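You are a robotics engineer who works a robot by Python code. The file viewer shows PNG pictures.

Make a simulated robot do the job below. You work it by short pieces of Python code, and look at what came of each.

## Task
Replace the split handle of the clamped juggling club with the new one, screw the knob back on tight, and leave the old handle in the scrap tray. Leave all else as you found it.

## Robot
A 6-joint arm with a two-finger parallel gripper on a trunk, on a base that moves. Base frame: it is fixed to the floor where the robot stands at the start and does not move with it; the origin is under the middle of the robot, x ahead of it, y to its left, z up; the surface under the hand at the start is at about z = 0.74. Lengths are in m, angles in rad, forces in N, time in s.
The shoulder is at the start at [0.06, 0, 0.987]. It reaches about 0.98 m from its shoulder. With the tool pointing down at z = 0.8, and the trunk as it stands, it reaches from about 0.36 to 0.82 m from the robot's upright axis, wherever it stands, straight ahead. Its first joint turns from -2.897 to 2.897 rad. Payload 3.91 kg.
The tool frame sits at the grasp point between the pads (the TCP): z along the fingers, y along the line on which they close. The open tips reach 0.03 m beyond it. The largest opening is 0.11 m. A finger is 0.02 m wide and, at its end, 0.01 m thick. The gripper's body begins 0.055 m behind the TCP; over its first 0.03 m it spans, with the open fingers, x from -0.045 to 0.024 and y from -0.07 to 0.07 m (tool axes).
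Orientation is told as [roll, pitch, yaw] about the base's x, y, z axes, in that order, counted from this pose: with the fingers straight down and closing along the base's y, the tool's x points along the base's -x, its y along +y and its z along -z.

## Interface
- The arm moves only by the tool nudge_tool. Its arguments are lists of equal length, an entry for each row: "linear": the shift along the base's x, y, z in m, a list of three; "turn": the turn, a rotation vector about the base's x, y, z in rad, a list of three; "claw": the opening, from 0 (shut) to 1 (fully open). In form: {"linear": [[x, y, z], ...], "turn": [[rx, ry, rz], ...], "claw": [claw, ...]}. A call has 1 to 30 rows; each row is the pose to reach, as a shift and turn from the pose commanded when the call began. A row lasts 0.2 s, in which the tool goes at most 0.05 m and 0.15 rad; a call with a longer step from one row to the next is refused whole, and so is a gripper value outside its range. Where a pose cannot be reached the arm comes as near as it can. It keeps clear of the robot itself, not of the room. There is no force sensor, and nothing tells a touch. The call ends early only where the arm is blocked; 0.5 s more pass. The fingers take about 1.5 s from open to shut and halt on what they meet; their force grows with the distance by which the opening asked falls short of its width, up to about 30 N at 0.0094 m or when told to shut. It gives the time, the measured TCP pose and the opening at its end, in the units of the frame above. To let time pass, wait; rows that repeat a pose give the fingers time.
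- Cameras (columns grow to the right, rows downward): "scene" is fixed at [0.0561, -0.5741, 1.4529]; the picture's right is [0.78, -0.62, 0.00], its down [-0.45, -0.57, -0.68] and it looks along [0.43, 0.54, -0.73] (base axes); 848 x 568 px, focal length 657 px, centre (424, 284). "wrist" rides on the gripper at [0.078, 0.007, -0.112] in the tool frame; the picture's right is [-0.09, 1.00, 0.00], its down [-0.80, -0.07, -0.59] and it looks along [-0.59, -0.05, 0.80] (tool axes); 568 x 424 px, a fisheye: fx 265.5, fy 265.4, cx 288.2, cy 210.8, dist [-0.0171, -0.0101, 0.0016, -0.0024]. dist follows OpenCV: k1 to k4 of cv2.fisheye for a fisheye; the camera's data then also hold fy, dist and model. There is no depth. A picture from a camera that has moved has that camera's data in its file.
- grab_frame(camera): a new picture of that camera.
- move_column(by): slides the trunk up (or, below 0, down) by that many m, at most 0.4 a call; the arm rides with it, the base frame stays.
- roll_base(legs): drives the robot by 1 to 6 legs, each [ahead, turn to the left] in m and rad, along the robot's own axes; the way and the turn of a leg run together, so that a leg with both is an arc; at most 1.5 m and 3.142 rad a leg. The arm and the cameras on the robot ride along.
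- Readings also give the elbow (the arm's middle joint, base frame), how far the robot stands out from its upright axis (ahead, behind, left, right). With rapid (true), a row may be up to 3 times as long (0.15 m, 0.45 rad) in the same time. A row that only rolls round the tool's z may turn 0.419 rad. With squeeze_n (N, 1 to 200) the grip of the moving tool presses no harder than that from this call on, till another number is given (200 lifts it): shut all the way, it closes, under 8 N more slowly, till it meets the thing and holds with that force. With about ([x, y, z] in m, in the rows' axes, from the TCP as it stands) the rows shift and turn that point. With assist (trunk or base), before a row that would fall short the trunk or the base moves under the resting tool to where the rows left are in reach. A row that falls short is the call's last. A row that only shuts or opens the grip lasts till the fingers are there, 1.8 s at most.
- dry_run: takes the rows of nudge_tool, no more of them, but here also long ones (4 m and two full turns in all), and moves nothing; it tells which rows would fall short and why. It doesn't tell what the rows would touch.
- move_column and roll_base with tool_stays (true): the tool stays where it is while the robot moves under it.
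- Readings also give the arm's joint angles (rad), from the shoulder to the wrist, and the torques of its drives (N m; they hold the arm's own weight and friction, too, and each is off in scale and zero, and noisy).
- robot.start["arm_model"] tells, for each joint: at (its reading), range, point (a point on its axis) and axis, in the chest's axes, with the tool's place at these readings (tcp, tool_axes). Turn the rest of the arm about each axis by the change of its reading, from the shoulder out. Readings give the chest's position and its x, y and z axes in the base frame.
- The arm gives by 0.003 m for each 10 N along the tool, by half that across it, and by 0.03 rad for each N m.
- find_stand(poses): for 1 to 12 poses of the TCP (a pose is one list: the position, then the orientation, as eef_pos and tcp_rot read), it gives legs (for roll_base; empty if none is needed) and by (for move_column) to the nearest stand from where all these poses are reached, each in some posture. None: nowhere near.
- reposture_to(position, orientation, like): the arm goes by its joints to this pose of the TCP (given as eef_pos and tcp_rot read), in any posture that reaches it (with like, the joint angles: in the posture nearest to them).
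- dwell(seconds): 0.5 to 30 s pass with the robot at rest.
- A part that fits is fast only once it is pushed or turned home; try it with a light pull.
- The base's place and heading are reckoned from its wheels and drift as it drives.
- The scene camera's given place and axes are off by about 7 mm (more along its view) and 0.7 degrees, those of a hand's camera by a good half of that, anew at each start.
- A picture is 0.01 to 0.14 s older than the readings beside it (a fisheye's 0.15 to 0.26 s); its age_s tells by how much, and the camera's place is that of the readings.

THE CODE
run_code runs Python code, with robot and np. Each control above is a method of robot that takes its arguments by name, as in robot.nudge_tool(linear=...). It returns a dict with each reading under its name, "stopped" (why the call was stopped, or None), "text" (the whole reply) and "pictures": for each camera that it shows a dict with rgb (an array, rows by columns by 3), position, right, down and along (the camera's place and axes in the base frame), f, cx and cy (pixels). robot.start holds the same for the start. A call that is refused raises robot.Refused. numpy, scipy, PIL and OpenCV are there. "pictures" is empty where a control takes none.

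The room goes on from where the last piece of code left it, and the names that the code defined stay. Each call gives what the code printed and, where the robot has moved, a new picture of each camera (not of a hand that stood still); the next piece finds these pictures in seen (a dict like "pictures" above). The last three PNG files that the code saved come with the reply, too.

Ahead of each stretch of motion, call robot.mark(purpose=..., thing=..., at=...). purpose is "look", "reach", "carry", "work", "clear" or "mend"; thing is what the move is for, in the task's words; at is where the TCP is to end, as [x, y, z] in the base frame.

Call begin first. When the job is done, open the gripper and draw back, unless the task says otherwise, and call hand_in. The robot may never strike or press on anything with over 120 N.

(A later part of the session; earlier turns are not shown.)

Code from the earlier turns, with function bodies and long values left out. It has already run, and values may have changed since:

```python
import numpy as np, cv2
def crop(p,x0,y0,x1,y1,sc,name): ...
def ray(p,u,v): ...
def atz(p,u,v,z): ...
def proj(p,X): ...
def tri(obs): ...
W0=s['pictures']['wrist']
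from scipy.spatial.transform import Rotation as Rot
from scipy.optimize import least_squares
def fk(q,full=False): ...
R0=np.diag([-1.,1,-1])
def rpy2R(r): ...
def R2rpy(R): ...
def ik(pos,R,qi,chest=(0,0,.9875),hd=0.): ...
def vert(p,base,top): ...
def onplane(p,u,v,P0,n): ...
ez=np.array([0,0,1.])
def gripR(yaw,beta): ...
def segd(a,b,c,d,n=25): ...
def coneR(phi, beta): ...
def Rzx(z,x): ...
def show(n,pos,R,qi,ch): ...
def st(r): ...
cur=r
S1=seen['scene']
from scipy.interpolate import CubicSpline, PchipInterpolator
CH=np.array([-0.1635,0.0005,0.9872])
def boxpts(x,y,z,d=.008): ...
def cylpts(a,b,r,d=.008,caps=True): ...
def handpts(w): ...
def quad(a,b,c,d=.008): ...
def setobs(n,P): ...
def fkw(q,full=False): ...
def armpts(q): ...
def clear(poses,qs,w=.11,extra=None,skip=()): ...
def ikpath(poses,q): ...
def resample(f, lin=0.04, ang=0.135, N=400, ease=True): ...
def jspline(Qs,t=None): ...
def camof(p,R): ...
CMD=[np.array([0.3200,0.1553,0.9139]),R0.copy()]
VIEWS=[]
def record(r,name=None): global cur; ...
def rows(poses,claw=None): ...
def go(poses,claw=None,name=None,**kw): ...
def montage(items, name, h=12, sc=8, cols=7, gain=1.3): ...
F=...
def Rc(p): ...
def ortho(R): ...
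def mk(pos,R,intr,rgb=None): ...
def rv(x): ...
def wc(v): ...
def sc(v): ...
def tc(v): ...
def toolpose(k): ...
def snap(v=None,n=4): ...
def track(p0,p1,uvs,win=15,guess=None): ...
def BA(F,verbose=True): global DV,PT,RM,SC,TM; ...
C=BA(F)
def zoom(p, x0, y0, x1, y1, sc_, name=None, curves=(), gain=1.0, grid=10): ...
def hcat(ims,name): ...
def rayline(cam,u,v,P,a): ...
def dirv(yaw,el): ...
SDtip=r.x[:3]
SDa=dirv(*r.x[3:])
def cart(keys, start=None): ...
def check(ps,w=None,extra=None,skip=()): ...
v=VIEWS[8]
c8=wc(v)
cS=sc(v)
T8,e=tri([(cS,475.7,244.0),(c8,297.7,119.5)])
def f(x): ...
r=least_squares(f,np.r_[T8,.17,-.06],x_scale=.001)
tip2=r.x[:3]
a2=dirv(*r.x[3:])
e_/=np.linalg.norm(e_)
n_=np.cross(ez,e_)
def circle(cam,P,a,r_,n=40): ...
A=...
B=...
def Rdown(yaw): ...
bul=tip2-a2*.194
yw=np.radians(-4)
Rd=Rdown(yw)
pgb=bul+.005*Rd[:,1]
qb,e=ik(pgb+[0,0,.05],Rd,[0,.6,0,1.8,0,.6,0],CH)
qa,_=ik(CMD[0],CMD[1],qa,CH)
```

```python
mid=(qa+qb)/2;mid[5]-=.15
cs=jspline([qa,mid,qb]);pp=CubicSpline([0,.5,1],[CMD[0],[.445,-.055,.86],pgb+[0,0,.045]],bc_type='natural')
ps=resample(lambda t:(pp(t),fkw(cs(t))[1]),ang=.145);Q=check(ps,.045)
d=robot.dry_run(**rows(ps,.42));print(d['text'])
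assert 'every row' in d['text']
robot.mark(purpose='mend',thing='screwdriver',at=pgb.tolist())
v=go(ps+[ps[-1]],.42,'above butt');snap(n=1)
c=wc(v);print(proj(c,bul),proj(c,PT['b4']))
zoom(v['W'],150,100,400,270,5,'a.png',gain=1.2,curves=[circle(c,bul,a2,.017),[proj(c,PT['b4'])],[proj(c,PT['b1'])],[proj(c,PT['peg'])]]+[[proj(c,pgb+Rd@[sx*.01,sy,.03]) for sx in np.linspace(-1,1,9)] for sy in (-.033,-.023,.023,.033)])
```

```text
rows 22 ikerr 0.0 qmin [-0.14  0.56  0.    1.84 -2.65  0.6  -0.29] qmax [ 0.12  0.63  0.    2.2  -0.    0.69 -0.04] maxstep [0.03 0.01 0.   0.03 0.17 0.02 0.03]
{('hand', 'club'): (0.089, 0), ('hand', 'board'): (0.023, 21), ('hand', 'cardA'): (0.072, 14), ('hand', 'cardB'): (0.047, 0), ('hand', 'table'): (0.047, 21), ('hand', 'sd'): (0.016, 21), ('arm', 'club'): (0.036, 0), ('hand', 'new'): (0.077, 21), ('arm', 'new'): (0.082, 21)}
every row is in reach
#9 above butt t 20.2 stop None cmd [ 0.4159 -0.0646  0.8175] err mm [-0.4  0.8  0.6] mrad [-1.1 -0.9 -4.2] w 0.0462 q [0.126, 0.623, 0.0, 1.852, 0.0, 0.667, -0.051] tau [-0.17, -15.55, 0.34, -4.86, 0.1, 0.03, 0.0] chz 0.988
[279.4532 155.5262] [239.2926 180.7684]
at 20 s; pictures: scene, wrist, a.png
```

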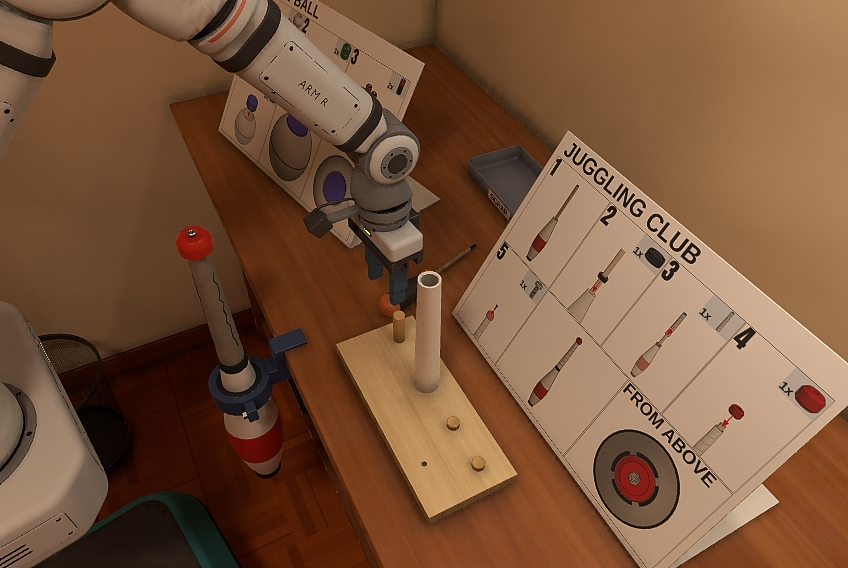

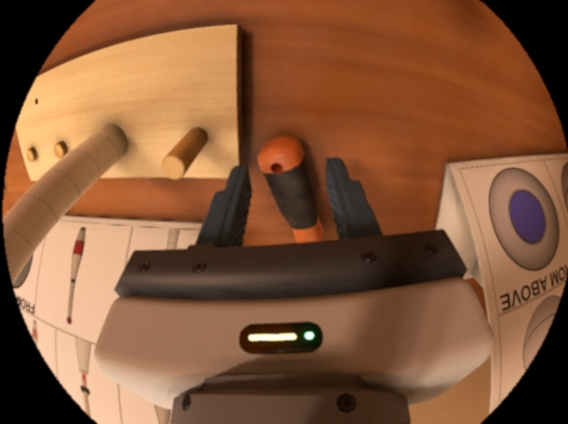

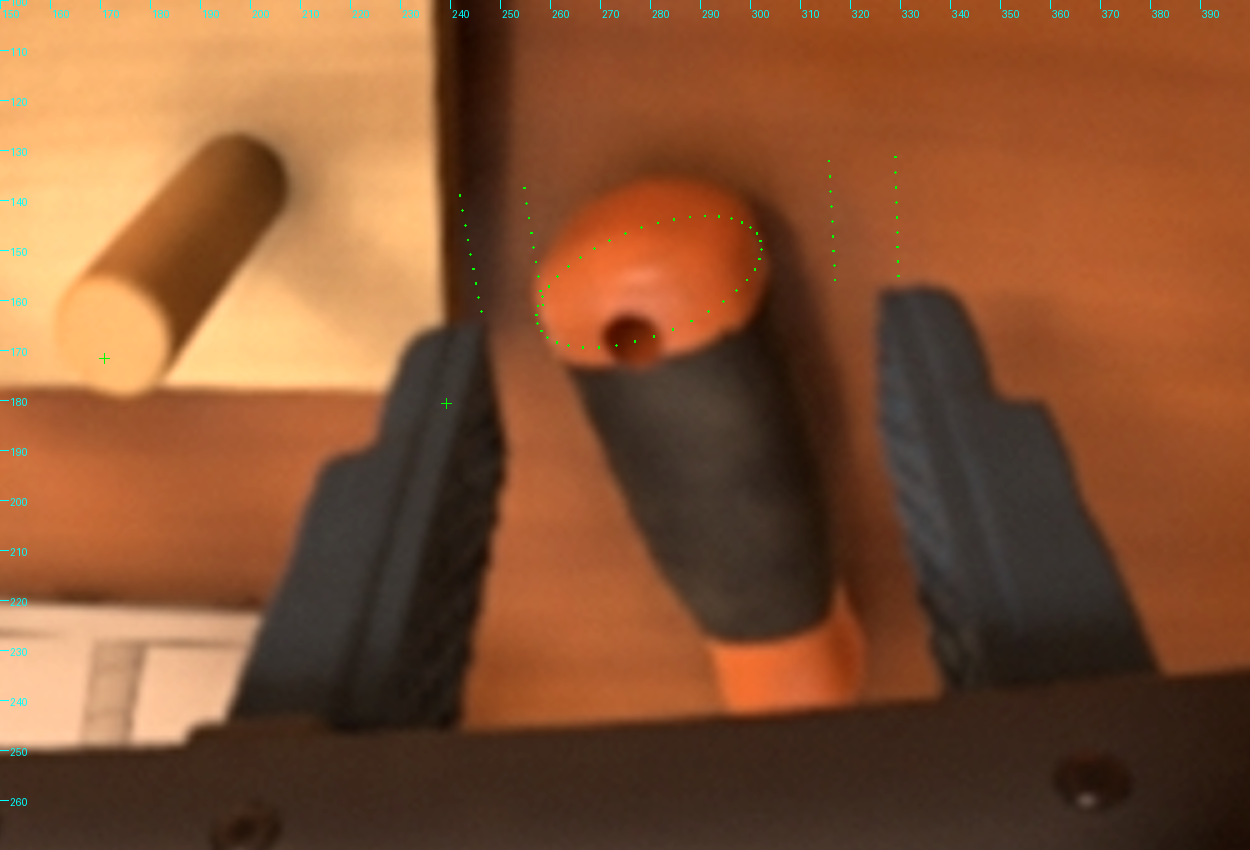

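```python
v=snap();c=wc(v)
names=['b1','b3','hole','p1','p2'];print(track(S1,v['S'],[F[n]['S'] for n in names])-[F[n]['S'] for n in names])
it=[(n,v['W'],*proj(c,PT[n])) for n in ('b1','hole','p1','p2','peg','cB','cl1','cl2')]
c5=wc(VIEWS[5]);it+=[(n+'5',VIEWS[5]['W'],*proj(c5,PT[n])) for n in ('cA','footA','footB','lab1','lab2','tip','b4')]
it+=[(n+'8',VIEWS[8]['W'],*proj(c8,PT[n])) for n in ('cA','footA','footB','lab1','lab2','peg')]
for x in it:print(x[0],round(x[2],1),round(x[3],1))
montage(it,'a.png',h=14,sc=7,gain=1.0)
```

```text
[[ 0.1285  0.0591]
 [ 0.0213 -0.0237]
 [ 0.0012  0.002 ]
 [ 0.0008 -0.028 ]
 [ 0.0071 -0.024 ]]
b1 233.0 24.7
hole 33.0 106.5
p1 27.7 161.6
p2 56.2 155.8
peg 171.0 171.6
cB 446.7 160.6
cl1 326.3 -13.2
cl2 286.5 -15.7
cA5 453.0 169.1
footA5 375.7 43.3
footB5 165.6 106.0
lab15 203.0 46.7
lab25 266.5 36.0
tip5 276.1 67.0
b45 475.2 235.6
cA8 418.7 197.9
footA8 369.7 68.0
footB8 189.9 133.8
lab18 216.7 74.7
lab28 273.1 66.8
peg8 491.0 279.6
at 20 s; pictures: a.png
```

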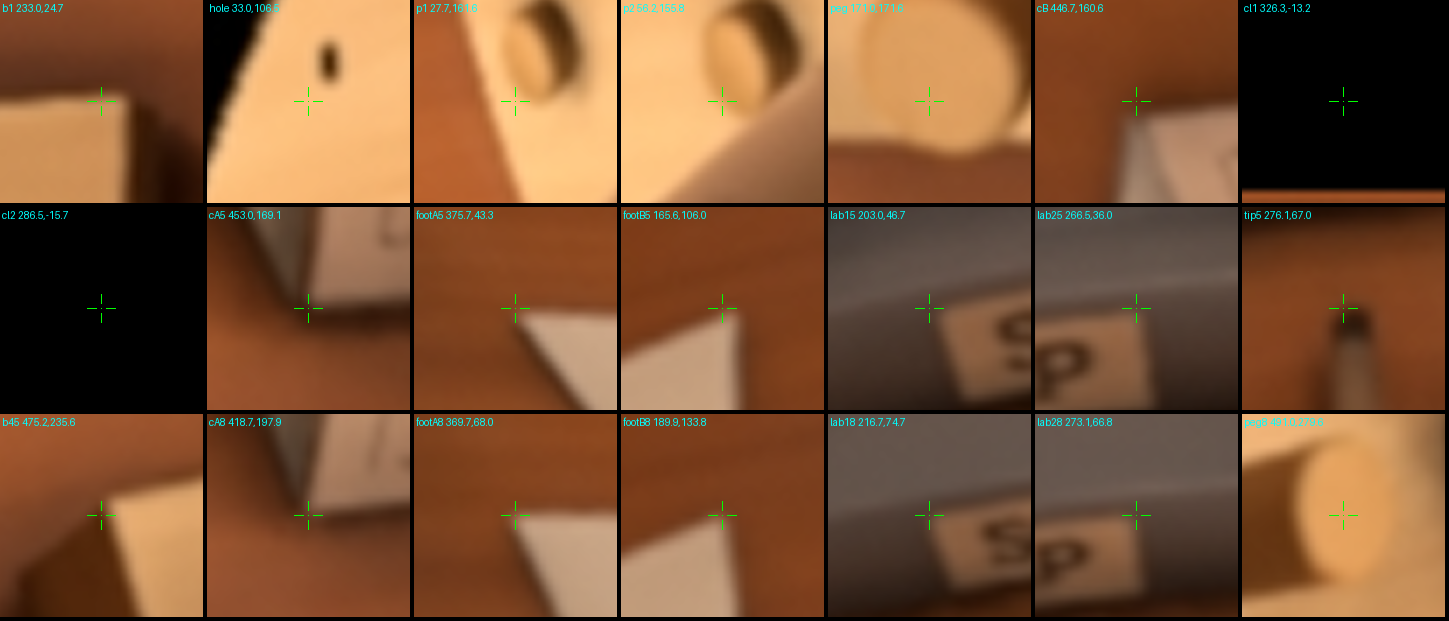

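```python
r=robot.dwell(seconds=0.5);v=record(r,'above butt settled');snap();c=wc(v)
it=[(n,v['W'],*proj(c,PT[n])) for n in ('b1','hole','p1','p2','peg','cB')]
for x in it:print(x[0],round(x[2],1),round(x[3],1))
montage(it,'a.png',h=14,sc=7,gain=1.0)
zoom(v['W'],150,100,400,270,5,'b.png',gain=1.2,curves=[circle(c,bul,a2,.017),[proj(c,PT['b4'])],[proj(c,PT['b1'])],[proj(c,PT['peg'])]]+[[proj(c,pgb+Rd@[sx*.01,sy,.016]) for sx in np.linspace(-1,1,9)] for sy in (-.033,-.023,.023,.033)])
```

```text
#10 above butt settled t 20.7 stop None cmd [ 0.4159 -0.0646  0.8175] err mm [-0.3  1.   0.8] mrad [-1.   0.1 -0.2] w 0.0462 q [0.126, 0.623, 0.0, 1.852, 0.0, 0.667, -0.052] tau [-0.2, -15.59, 0.11, -5.07, 0.02, 0.03, 0.02] chz 0.988
b1 233.4 24.5
hole 33.1 105.5
p1 27.5 160.6
p2 56.0 154.9
peg 170.8 171.0
cB 446.2 161.0
at 21 s; pictures: scene, wrist, a.png, b.png
```

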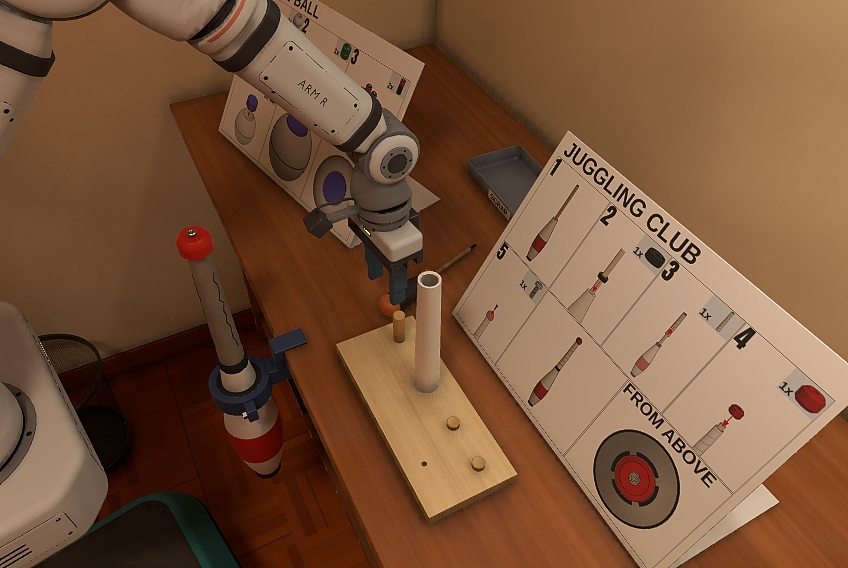

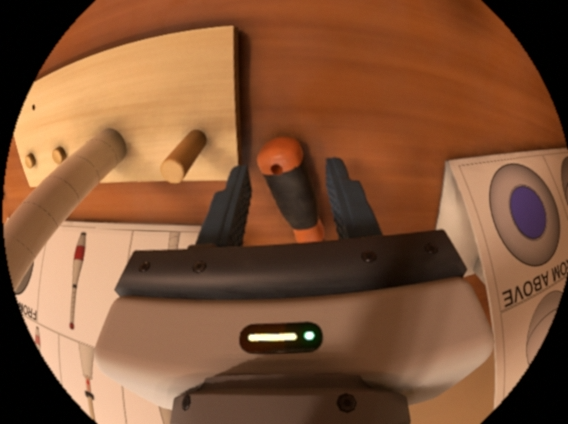

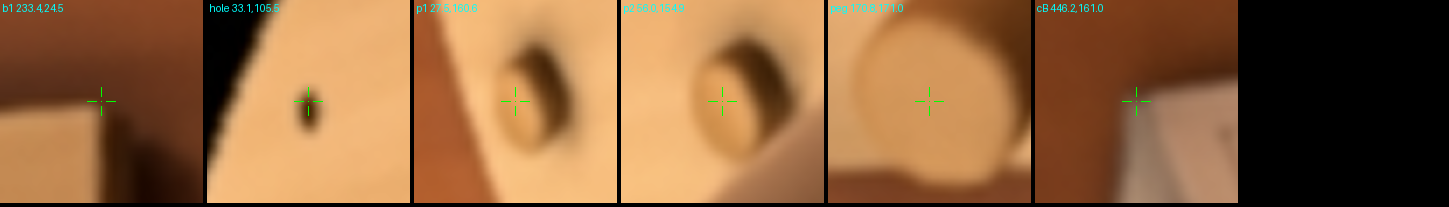

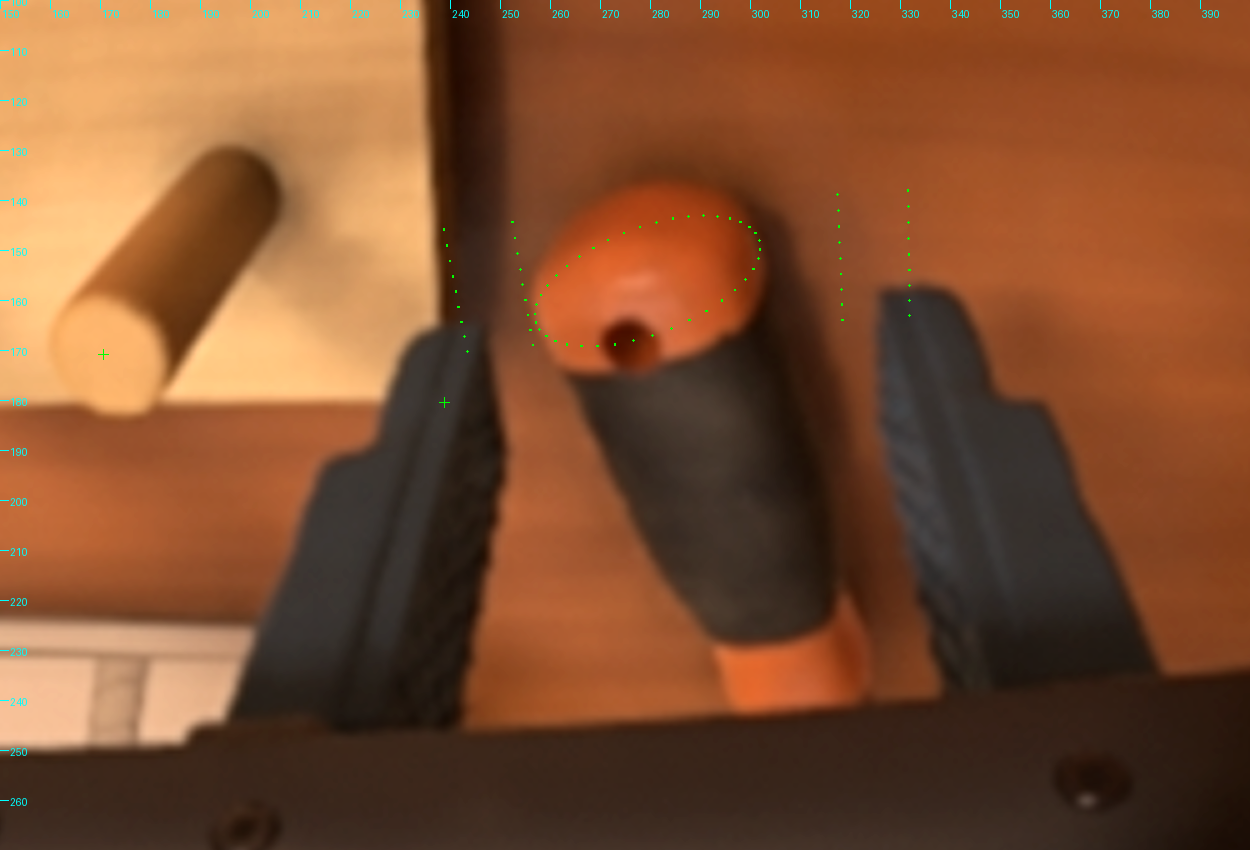

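```python
def settle(name=None,t=.5):
    r=robot.dwell(seconds=t);v=record(r,name);return snap()
R1=Rdown(np.radians(-6));p1=pgb+[0,.0005,0];p1[2]=.7725
R2=Rdown(np.radians(6));p2=p1+[-.0005,.003,0]
ps=[(p1+[0,0,.032],Rdown(np.radians(-5))),(p1+[0,0,.018],R1),(p1+[0,0,.007],R1),(p1,R1),((p1+p2)/2+[0,.0005,0],Rdown(0)),(p2,R2),(p2,R2)]
robot.mark(purpose='mend',thing='screwdriver',at=p2.tolist())
v=go(ps,[.42]*6+[0.],'grip butt');v=settle()
zoom(v['S'],340,220,490,350,7,'a.png',gain=1.5);zoom(v['W'],200,110,380,260,6,'b.png',gain=1.3)
```

```text
#11 grip butt t 23.0 stop None cmd [ 0.4154 -0.0611  0.7725] err mm [-0.1 -0.9  0.1] mrad [-0.1  1.  -5.7] w 0.0239 q [0.12, 0.709, 0.0, 1.855, -0.002, 0.581, -0.218] tau [-0.59, -15.86, 0.6, -4.86, 0.05, 0.17, -0.04] chz 0.988
#12 None t 23.5 stop None cmd [ 0.4154 -0.0611  0.7725] err mm [-0.1 -0.9  0.1] mrad [-0.1  1.  -3.7] w 0.0238 q [0.12, 0.709, 0.0, 1.855, -0.002, 0.581, -0.218] tau [-0.18, -15.83, 0.42, -5.15, 0.08, 0.01, -0.06] chz 0.988
at 24 s; pictures: scene, wrist, a.png, b.png
```

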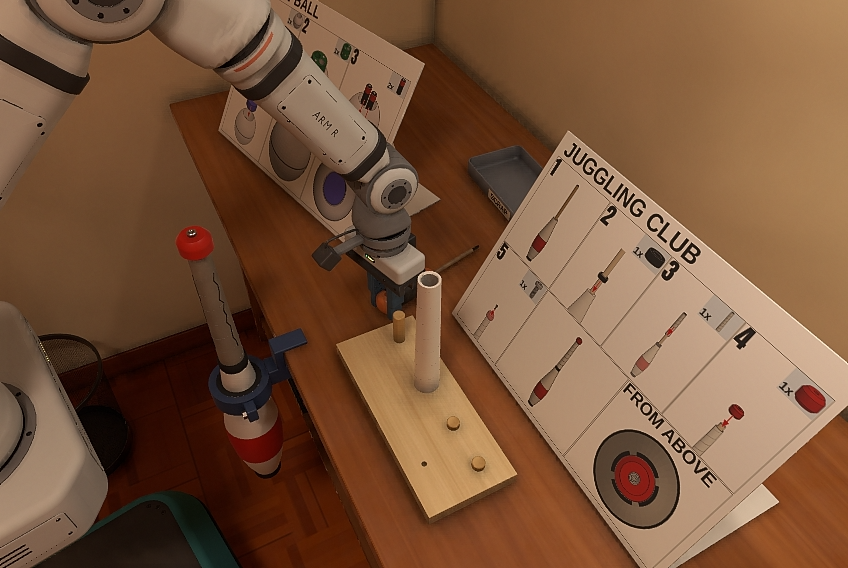

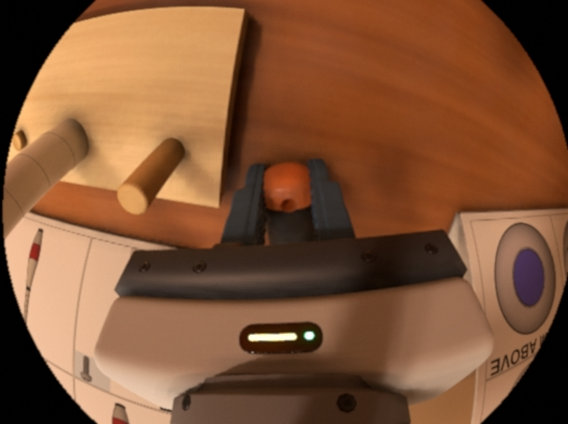

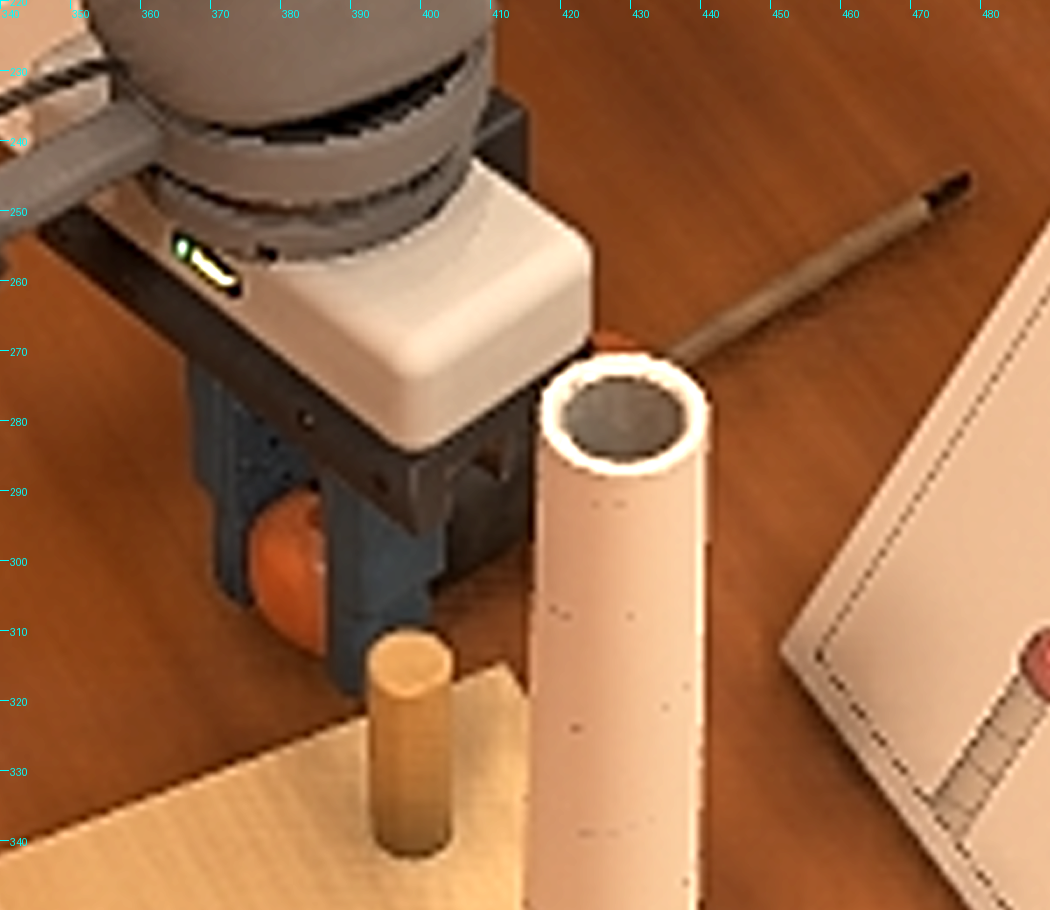

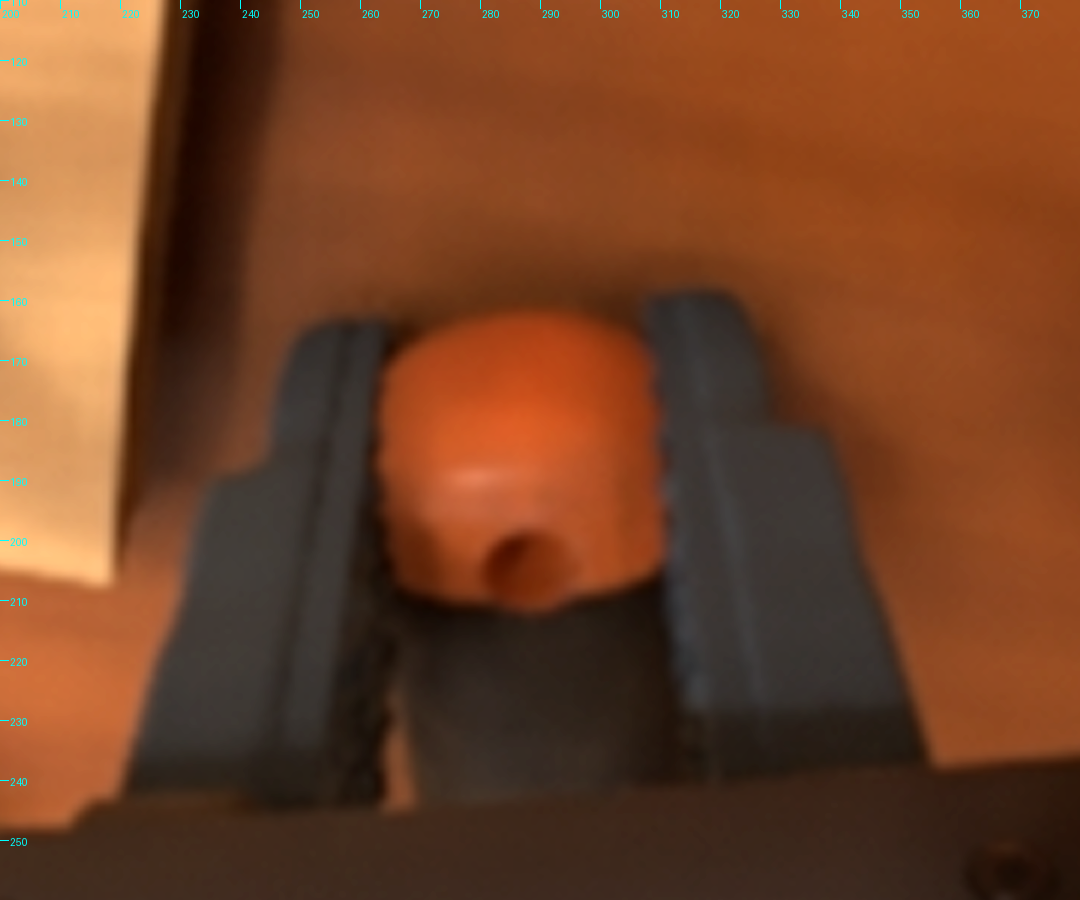

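```python
v=go([(CMD[0].copy(),CMD[1].copy())]*2,0.0,'squeeze 8',squeeze_n=8);v=settle(t=.8)
hcat([zoom(x['W'],240,150,340,250,6,gain=1.3) for x in (VIEWS[12],v)],'a.png')
hcat([zoom(x['S'],440,230,490,275,10,gain=1.5) for x in (VIEWS[10],VIEWS[12],v)],'b.png')
```

```text
#13 squeeze 8 t 24.0 stop None cmd [ 0.4154 -0.0611  0.7725] err mm [-0.1 -0.9  0.1] mrad [-0.3  3.  -5.7] w 0.0246 q [0.12, 0.709, 0.0, 1.854, -0.002, 0.581, -0.218] tau [-0.65, -15.82, 0.29, -5.39, 0.06, 0.06, 0.02] chz 0.988
#14 None t 24.8 stop None cmd [ 0.4154 -0.0611  0.7725] err mm [-0.1 -0.9  0.1] mrad [-0.3  3.  -5.7] w 0.0246 q [0.12, 0.709, 0.0, 1.854, -0.002, 0.581, -0.218] tau [-0.06, -15.62, -0.03, -4.6, 0.09, 0.05, 0.0] chz 0.988
at 25 s; pictures: scene, wrist, a.png, b.png
```

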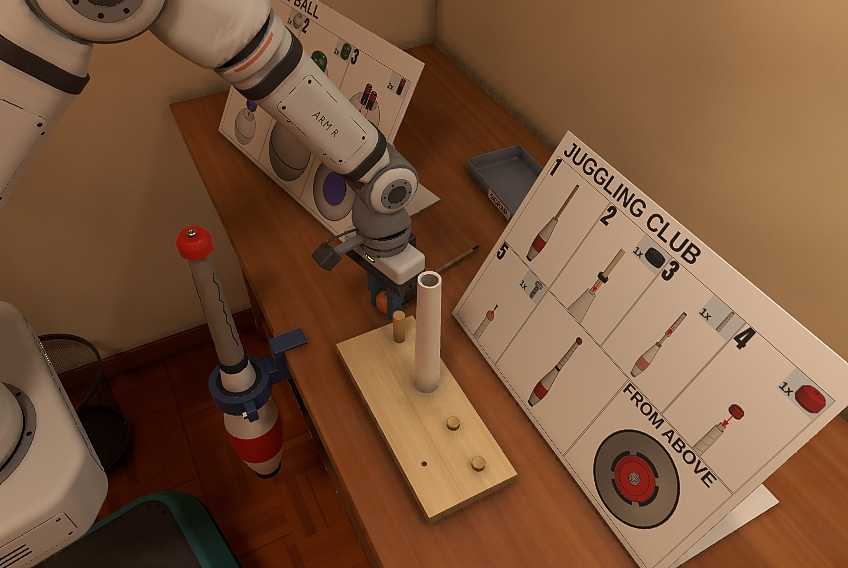

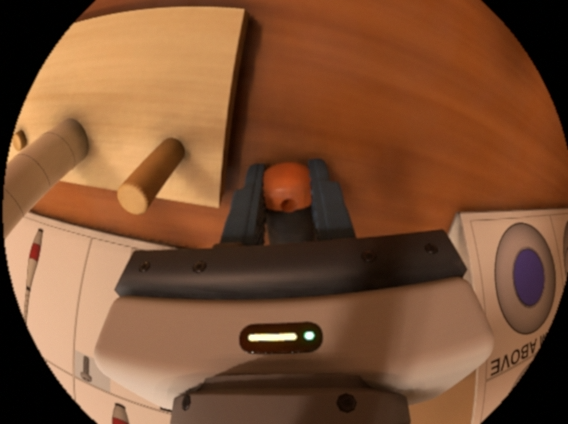

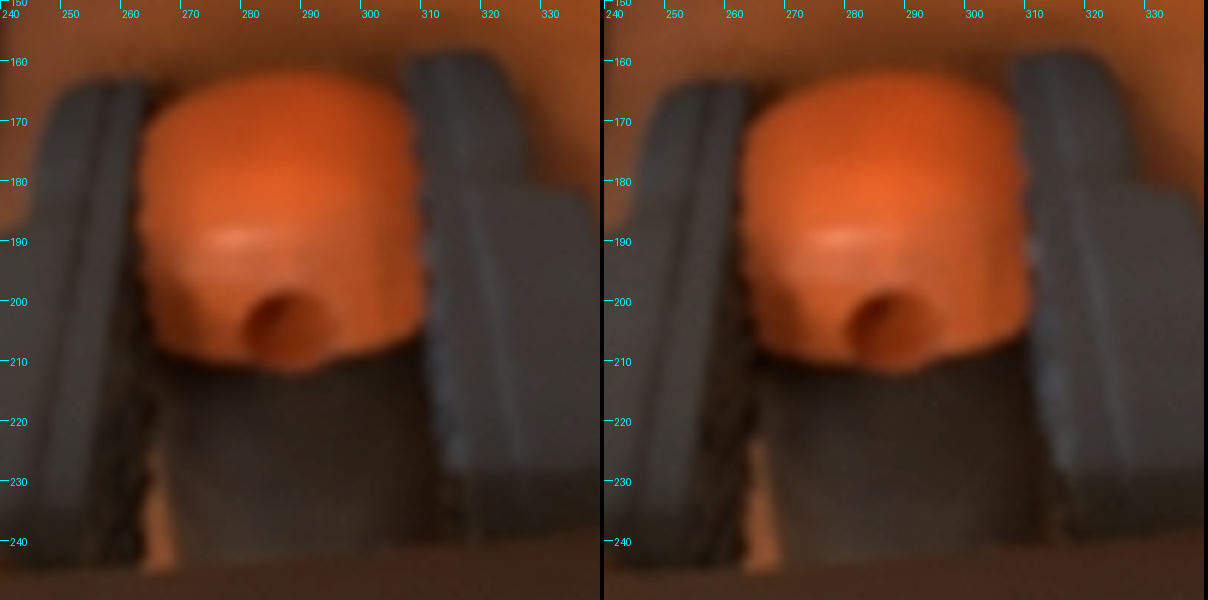

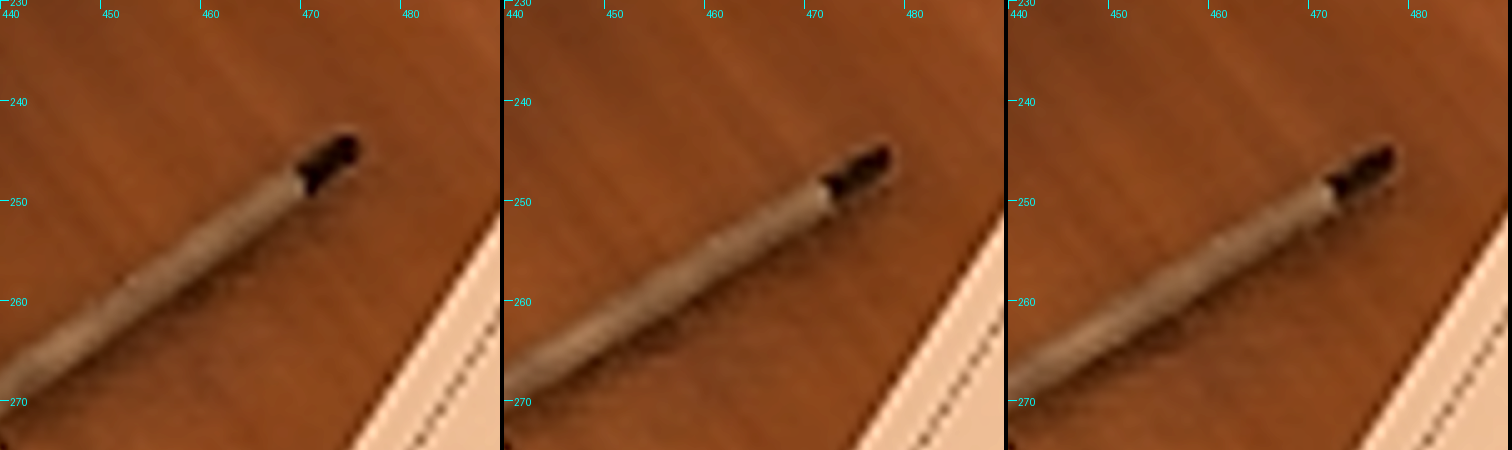

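```python
tip3=atz(SC,478.4,244.9,.745);piv=CMD[0]+[0,0,-.015];print(tip3,piv,np.linalg.norm(tip3-piv),np.degrees(np.arctan2(*(tip3-piv)[[1,0]])))
Rh=CMD[1].copy();dd=-Rh[:,0];L=np.linalg.norm(tip3-piv);th0=np.arcsin((piv[2]-tip3[2])/L);tipc=piv+L*(np.cos(th0)*dd-np.sin(th0)*ez)
def arc(th): return (tipc+L*(-np.cos(th)*dd+np.sin(th)*ez)+[0,0,.015],Rh)
robot.mark(purpose='mend',thing='screwdriver',at=arc(np.radians(15))[0].tolist())
ps=[arc(np.radians(a)) for a in (4.5,6.5,9.5,12.5,15)]
v=go(ps,0.0,'arc15',squeeze_n=3);v=settle()
hcat([zoom(x['W'],240,150,340,250,6,gain=1.3) for x in (VIEWS[14],v)],'a.png')
zoom(v['S'],350,200,500,330,7,'b.png',gain=1.5,curves=[[proj(SC,tip3)]])
```

```text
[ 0.6085 -0.0439  0.745 ] [ 0.4154 -0.0611  0.7575] 0.19422026874435339 5.077143443183839
#15 arc15 t 26.3 stop None cmd [ 0.4216 -0.0604  0.8103] err mm [-0.3 -1.  -0.5] mrad [0.5 5.1 5.3] w 0.0247 q [0.119, 0.648, 0.0, 1.833, -0.002, 0.665, -0.225] tau [-0.17, -15.49, 0.42, -5.58, 0.04, -0.1, -0.04] chz 0.988
#16 None t 26.8 stop None cmd [ 0.4216 -0.0604  0.8103] err mm [-0.4 -1.  -0.8] mrad [0.7 3.1 5.3] w 0.0247 q [0.119, 0.648, 0.0, 1.834, -0.002, 0.661, -0.225] tau [-0.01, -15.94, 0.57, -5.17, 0.0, 0.21, 0.03] chz 0.988
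at 27 s; pictures: scene, wrist, a.png, b.png
```

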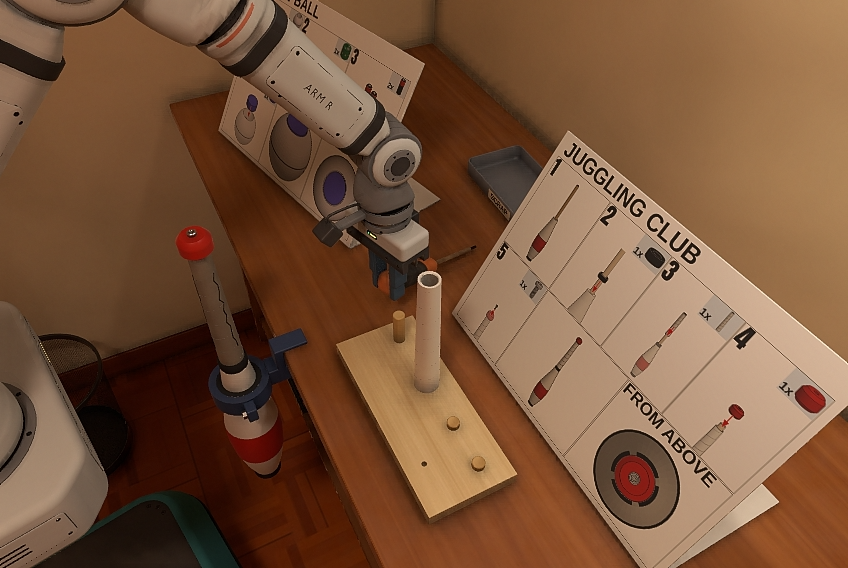

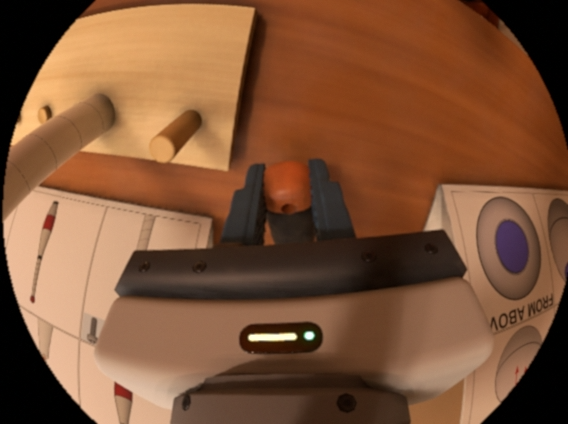

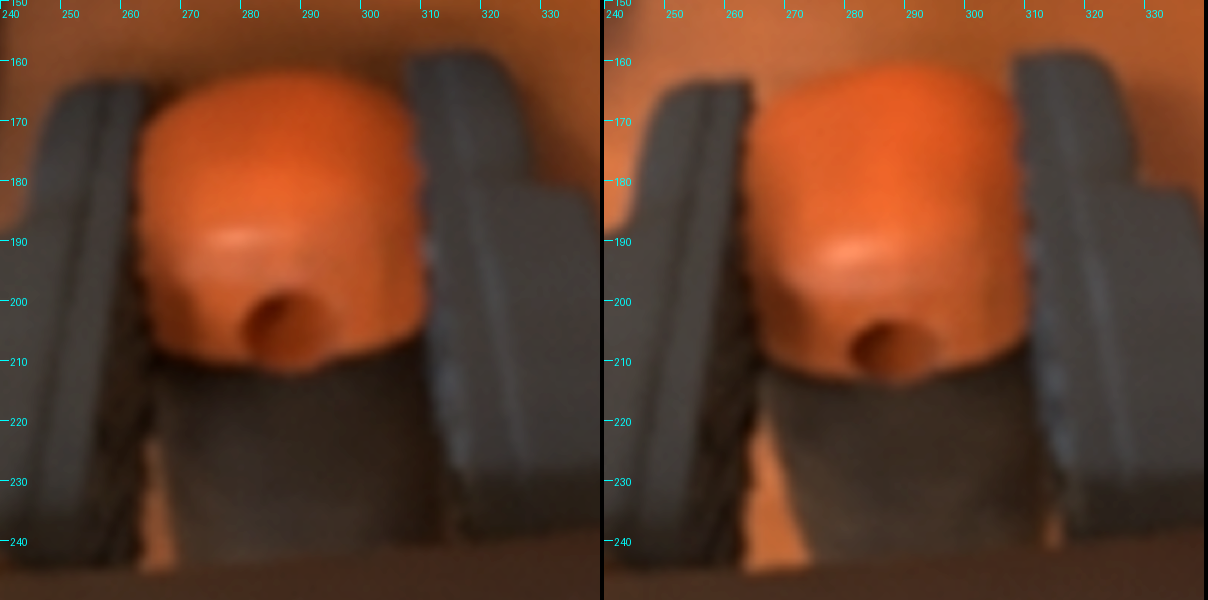

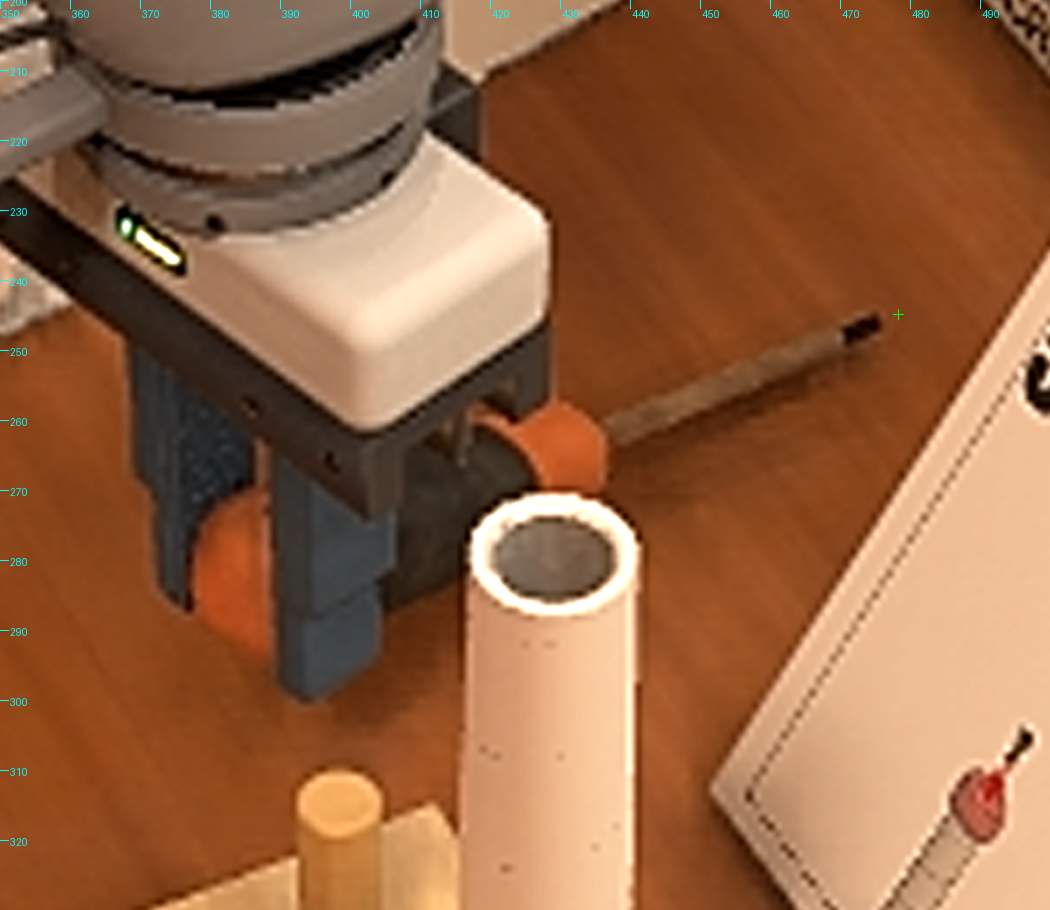

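```python
tipc=tipc-dd*.003
robot.mark(purpose='mend',thing='screwdriver',at=arc(np.radians(40))[0].tolist())
ps=[arc(np.radians(a)) for a in (17,21,26,31,35,38,40)]
v=go(ps,0.0,'arc40');v=settle()
PROF=[(.1,.011),(.11,.0135),(.145,.016),(.187,.016),(.195,.017),(.203,.013)]
hcat([zoom(x['W'],240,150,340,250,6,gain=1.3) for x in (VIEWS[16],v)],'a.png')
zoom(v['S'],360,170,500,300,7,'b.png',gain=1.5,curves=[[proj(SC,tip3)]])
```

```text
#17 arc40 t 28.5 stop None cmd [ 0.4572 -0.0567  0.8848] err mm [ 1.   0.7 -0.7] mrad [0.3 7.1 3.3] w 0.0247 q [0.103, 0.595, 0.0, 1.669, -0.002, 0.881, -0.209] tau [0.13, -15.56, 0.21, -6.72, 0.03, 0.13, 0.05] chz 0.988
#18 None t 29.0 stop None cmd [ 0.4572 -0.0567  0.8848] err mm [ 0.9  0.7 -1.1] mrad [0.2 7.1 5.3] w 0.0247 q [0.103, 0.597, 0.0, 1.67, -0.002, 0.88, -0.209] tau [-0.45, -16.02, 0.24, -6.44, 0.06, 0.08, 0.01] chz 0.988
at 29 s; pictures: scene, wrist, a.png, b.png
```

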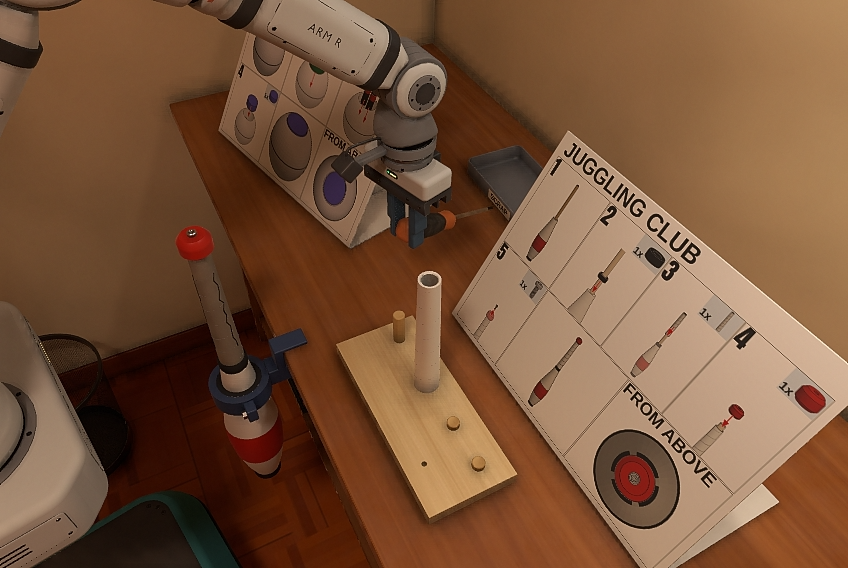

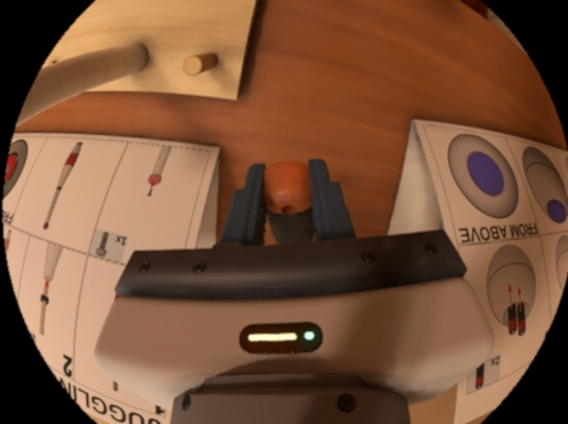

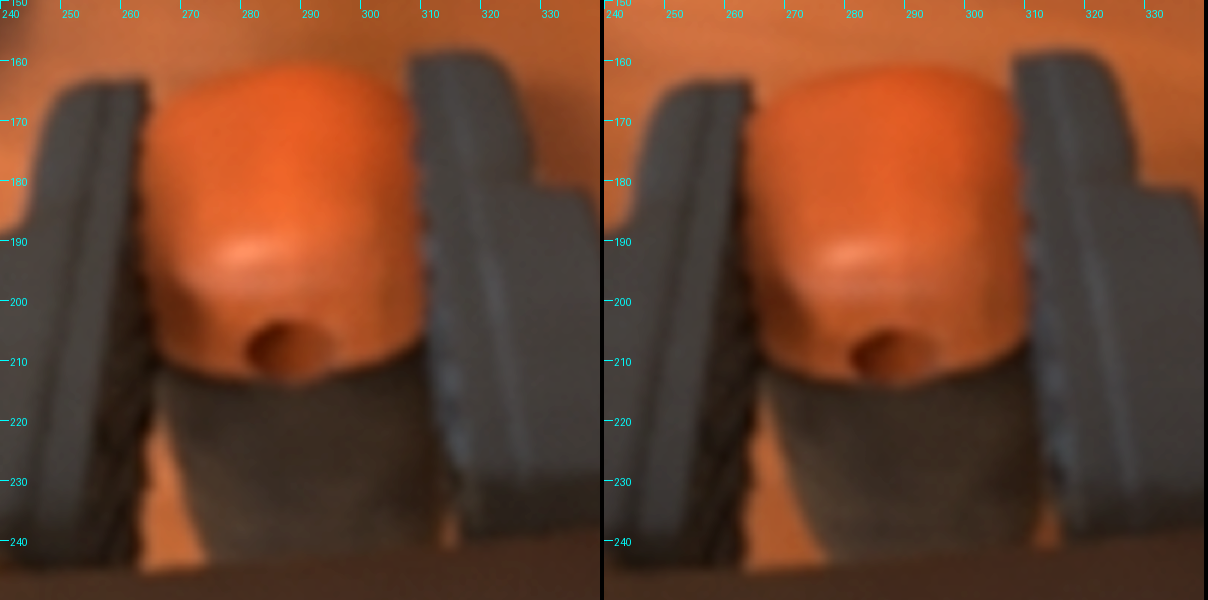

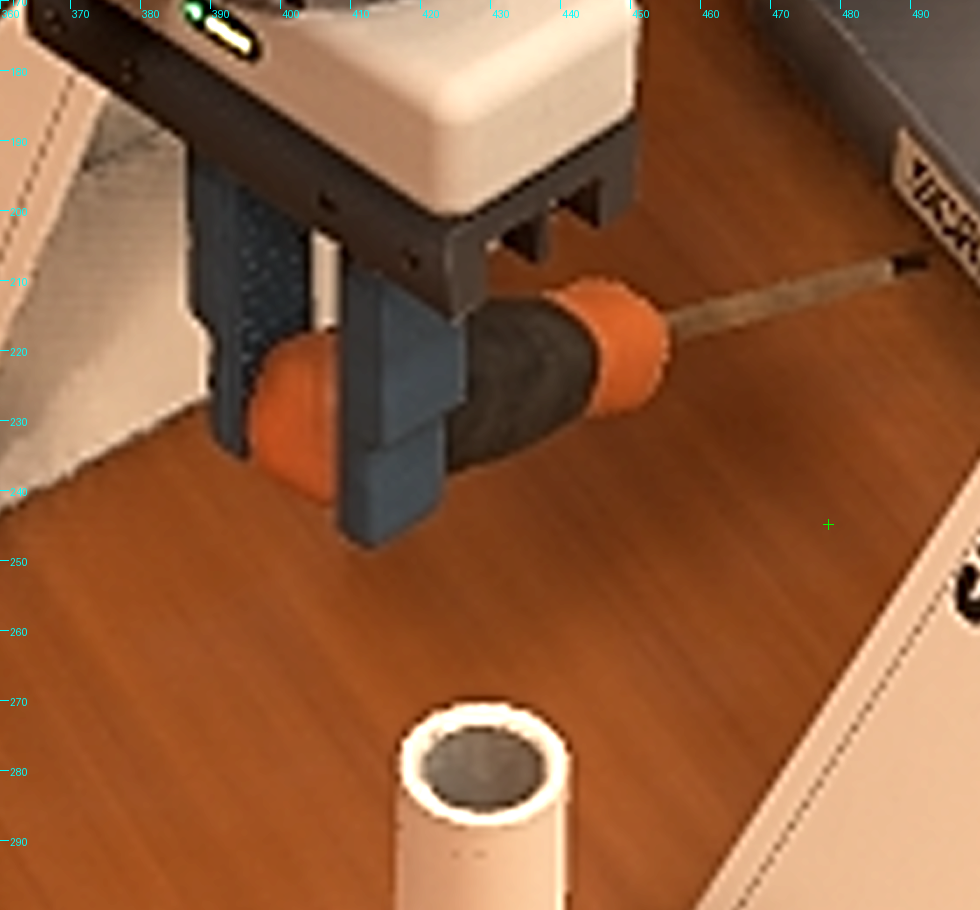

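```python
def sd_plane(v,uv):
    # tip in the tool frame, assuming it lies in the tool's x-z plane
    p,R=v['read'];X=onplane(SC,*uv,p,R[:,1]);return X,R.T@(X-p)
for i,uv in ((14,(478.4,244.9)),(16,(475.7,245.5)),(18,(492.3,207.3))):
    X,t=sd_plane(VIEWS[i],uv);d=t-[0,0,.015];print(i,X,t,np.linalg.norm(d),np.degrees(np.arctan2(-d[0],d[2])))
def pose_piv(th,pitch):
    # pivot point on the arc about the tip; hand pitched forward by pitch
    R=rv(-Rh[:,1]*pitch)@Rh;pv=tipc+L*(-np.cos(th)*dd+np.sin(th)*ez);return pv-R[:,2]*.015,R
for th,pi_ in ((22,0),(25,20),(30,40),(33,57)):
    p,R=pose_piv(np.radians(th),np.radians(pi_));q,e=ik(p,R,cur['joint angles'],CH);print(th,pi_,p,R[:,2],q.round(2),round(e,5),clear([(p,R)],[q],.025,skip=('sd',)))
```

```text
14 [ 0.6097 -0.0427  0.7434] [-0.1955 -0.      0.0286] 0.19592711646910702 86.00594487760212
16 [ 0.6056 -0.041   0.7432] [-0.1857  0.      0.0658] 0.19250860671396502 74.70283796917472
18 [ 0.6386 -0.036   0.8011] [-0.1822  0.      0.0813] 0.19390630503432965 69.9932773041012
22 0 [ 0.4261 -0.06    0.8328] [ 0.  0. -1.] [ 0.11  0.62  0.    1.81 -0.    0.72 -0.22] 0.0 {('hand', 'new'): (0.082, 0), ('hand', 'board'): (0.042, 0), ('hand', 'cardA'): (0.083, 0), ('hand', 'table'): (0.062, 0), ('arm', 'new'): (0.096, 0)}
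25 20 [ 0.425  -0.0601  0.8412] [ 0.3401  0.0358 -0.9397] [ 0.15  0.5   0.    2.05  0.33  0.27 -0.55] 0.0 {('hand', 'club'): (0.063, 0), ('hand', 'new'): (0.073, 0), ('hand', 'board'): (0.048, 0), ('hand', 'cardA'): (0.083, 0), ('hand', 'table'): (0.069, 0), ('arm', 'new'): (0.082, 0)}
30 40 [ 0.4283 -0.0597  0.8536] [ 0.6393  0.0672 -0.766 ] [ 0.18  0.47  0.    2.23 -0.68 -0.29  0.44] 0.0 {('hand', 'club'): (0.051, 0), ('hand', 'new'): (0.073, 0), ('hand', 'board'): (0.06, 0), ('hand', 'cardA'): (0.086, 0), ('hand', 'table'): (0.083, 0), ('arm', 'club'): (0.038, 0), ('arm', 'new'): (0.084, 0)}
33 57 [ 0.4307 -0.0595  0.8589] [ 0.8341  0.0877 -0.5446] [ 0.21  0.52  0.    2.34 -0.4  -0.73  0.13] 0.0 {('hand', 'club'): (0.048, 0), ('hand', 'new'): (0.073, 0), ('hand', 'board'): (0.063, 0), ('hand', 'cardA'): (0.088, 0), ('hand', 'table'): (0.081, 0), ('arm', 'club'): (0.005, 0), ('arm', 'new'): (0.092, 0)}
at 29 s; pictures: none, as the robot has not moved
```

```python
v=go([(CMD[0].copy(),CMD[1].copy())]*2,0.0,'squeeze 2',squeeze_n=2);v=settle(t=.6)
hcat([zoom(x['W'],240,150,340,250,6,gain=1.3) for x in (VIEWS[18],v)],'a.png')
zoom(v['S'],360,170,500,300,7,'b.png',gain=1.5,curves=[[proj(SC,tip3)]])
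```

```text
#19 squeeze 2 t 29.4 stop None cmd [ 0.4572 -0.0567  0.8848] err mm [ 0.9  0.7 -1.1] mrad [0.3 7.1 3.3] w 0.0247 q [0.103, 0.597, 0.0, 1.67, -0.002, 0.88, -0.209] tau [-0.13, -16.56, 0.14, -6.92, 0.1, 0.06, -0.01] chz 0.988
#20 None t 30.0 stop None cmd [ 0.4572 -0.0567  0.8848] err mm [ 0.9  0.7 -1.1] mrad [0.2 7.1 5.3] w 0.0247 q [0.103, 0.597, 0.0, 1.67, -0.002, 0.88, -0.209] tau [0.28, -16.22, -0.17, -6.77, 0.02, 0.05, 0.0] chz 0.988
at 30 s; pictures: scene, wrist, a.png, b.png
```

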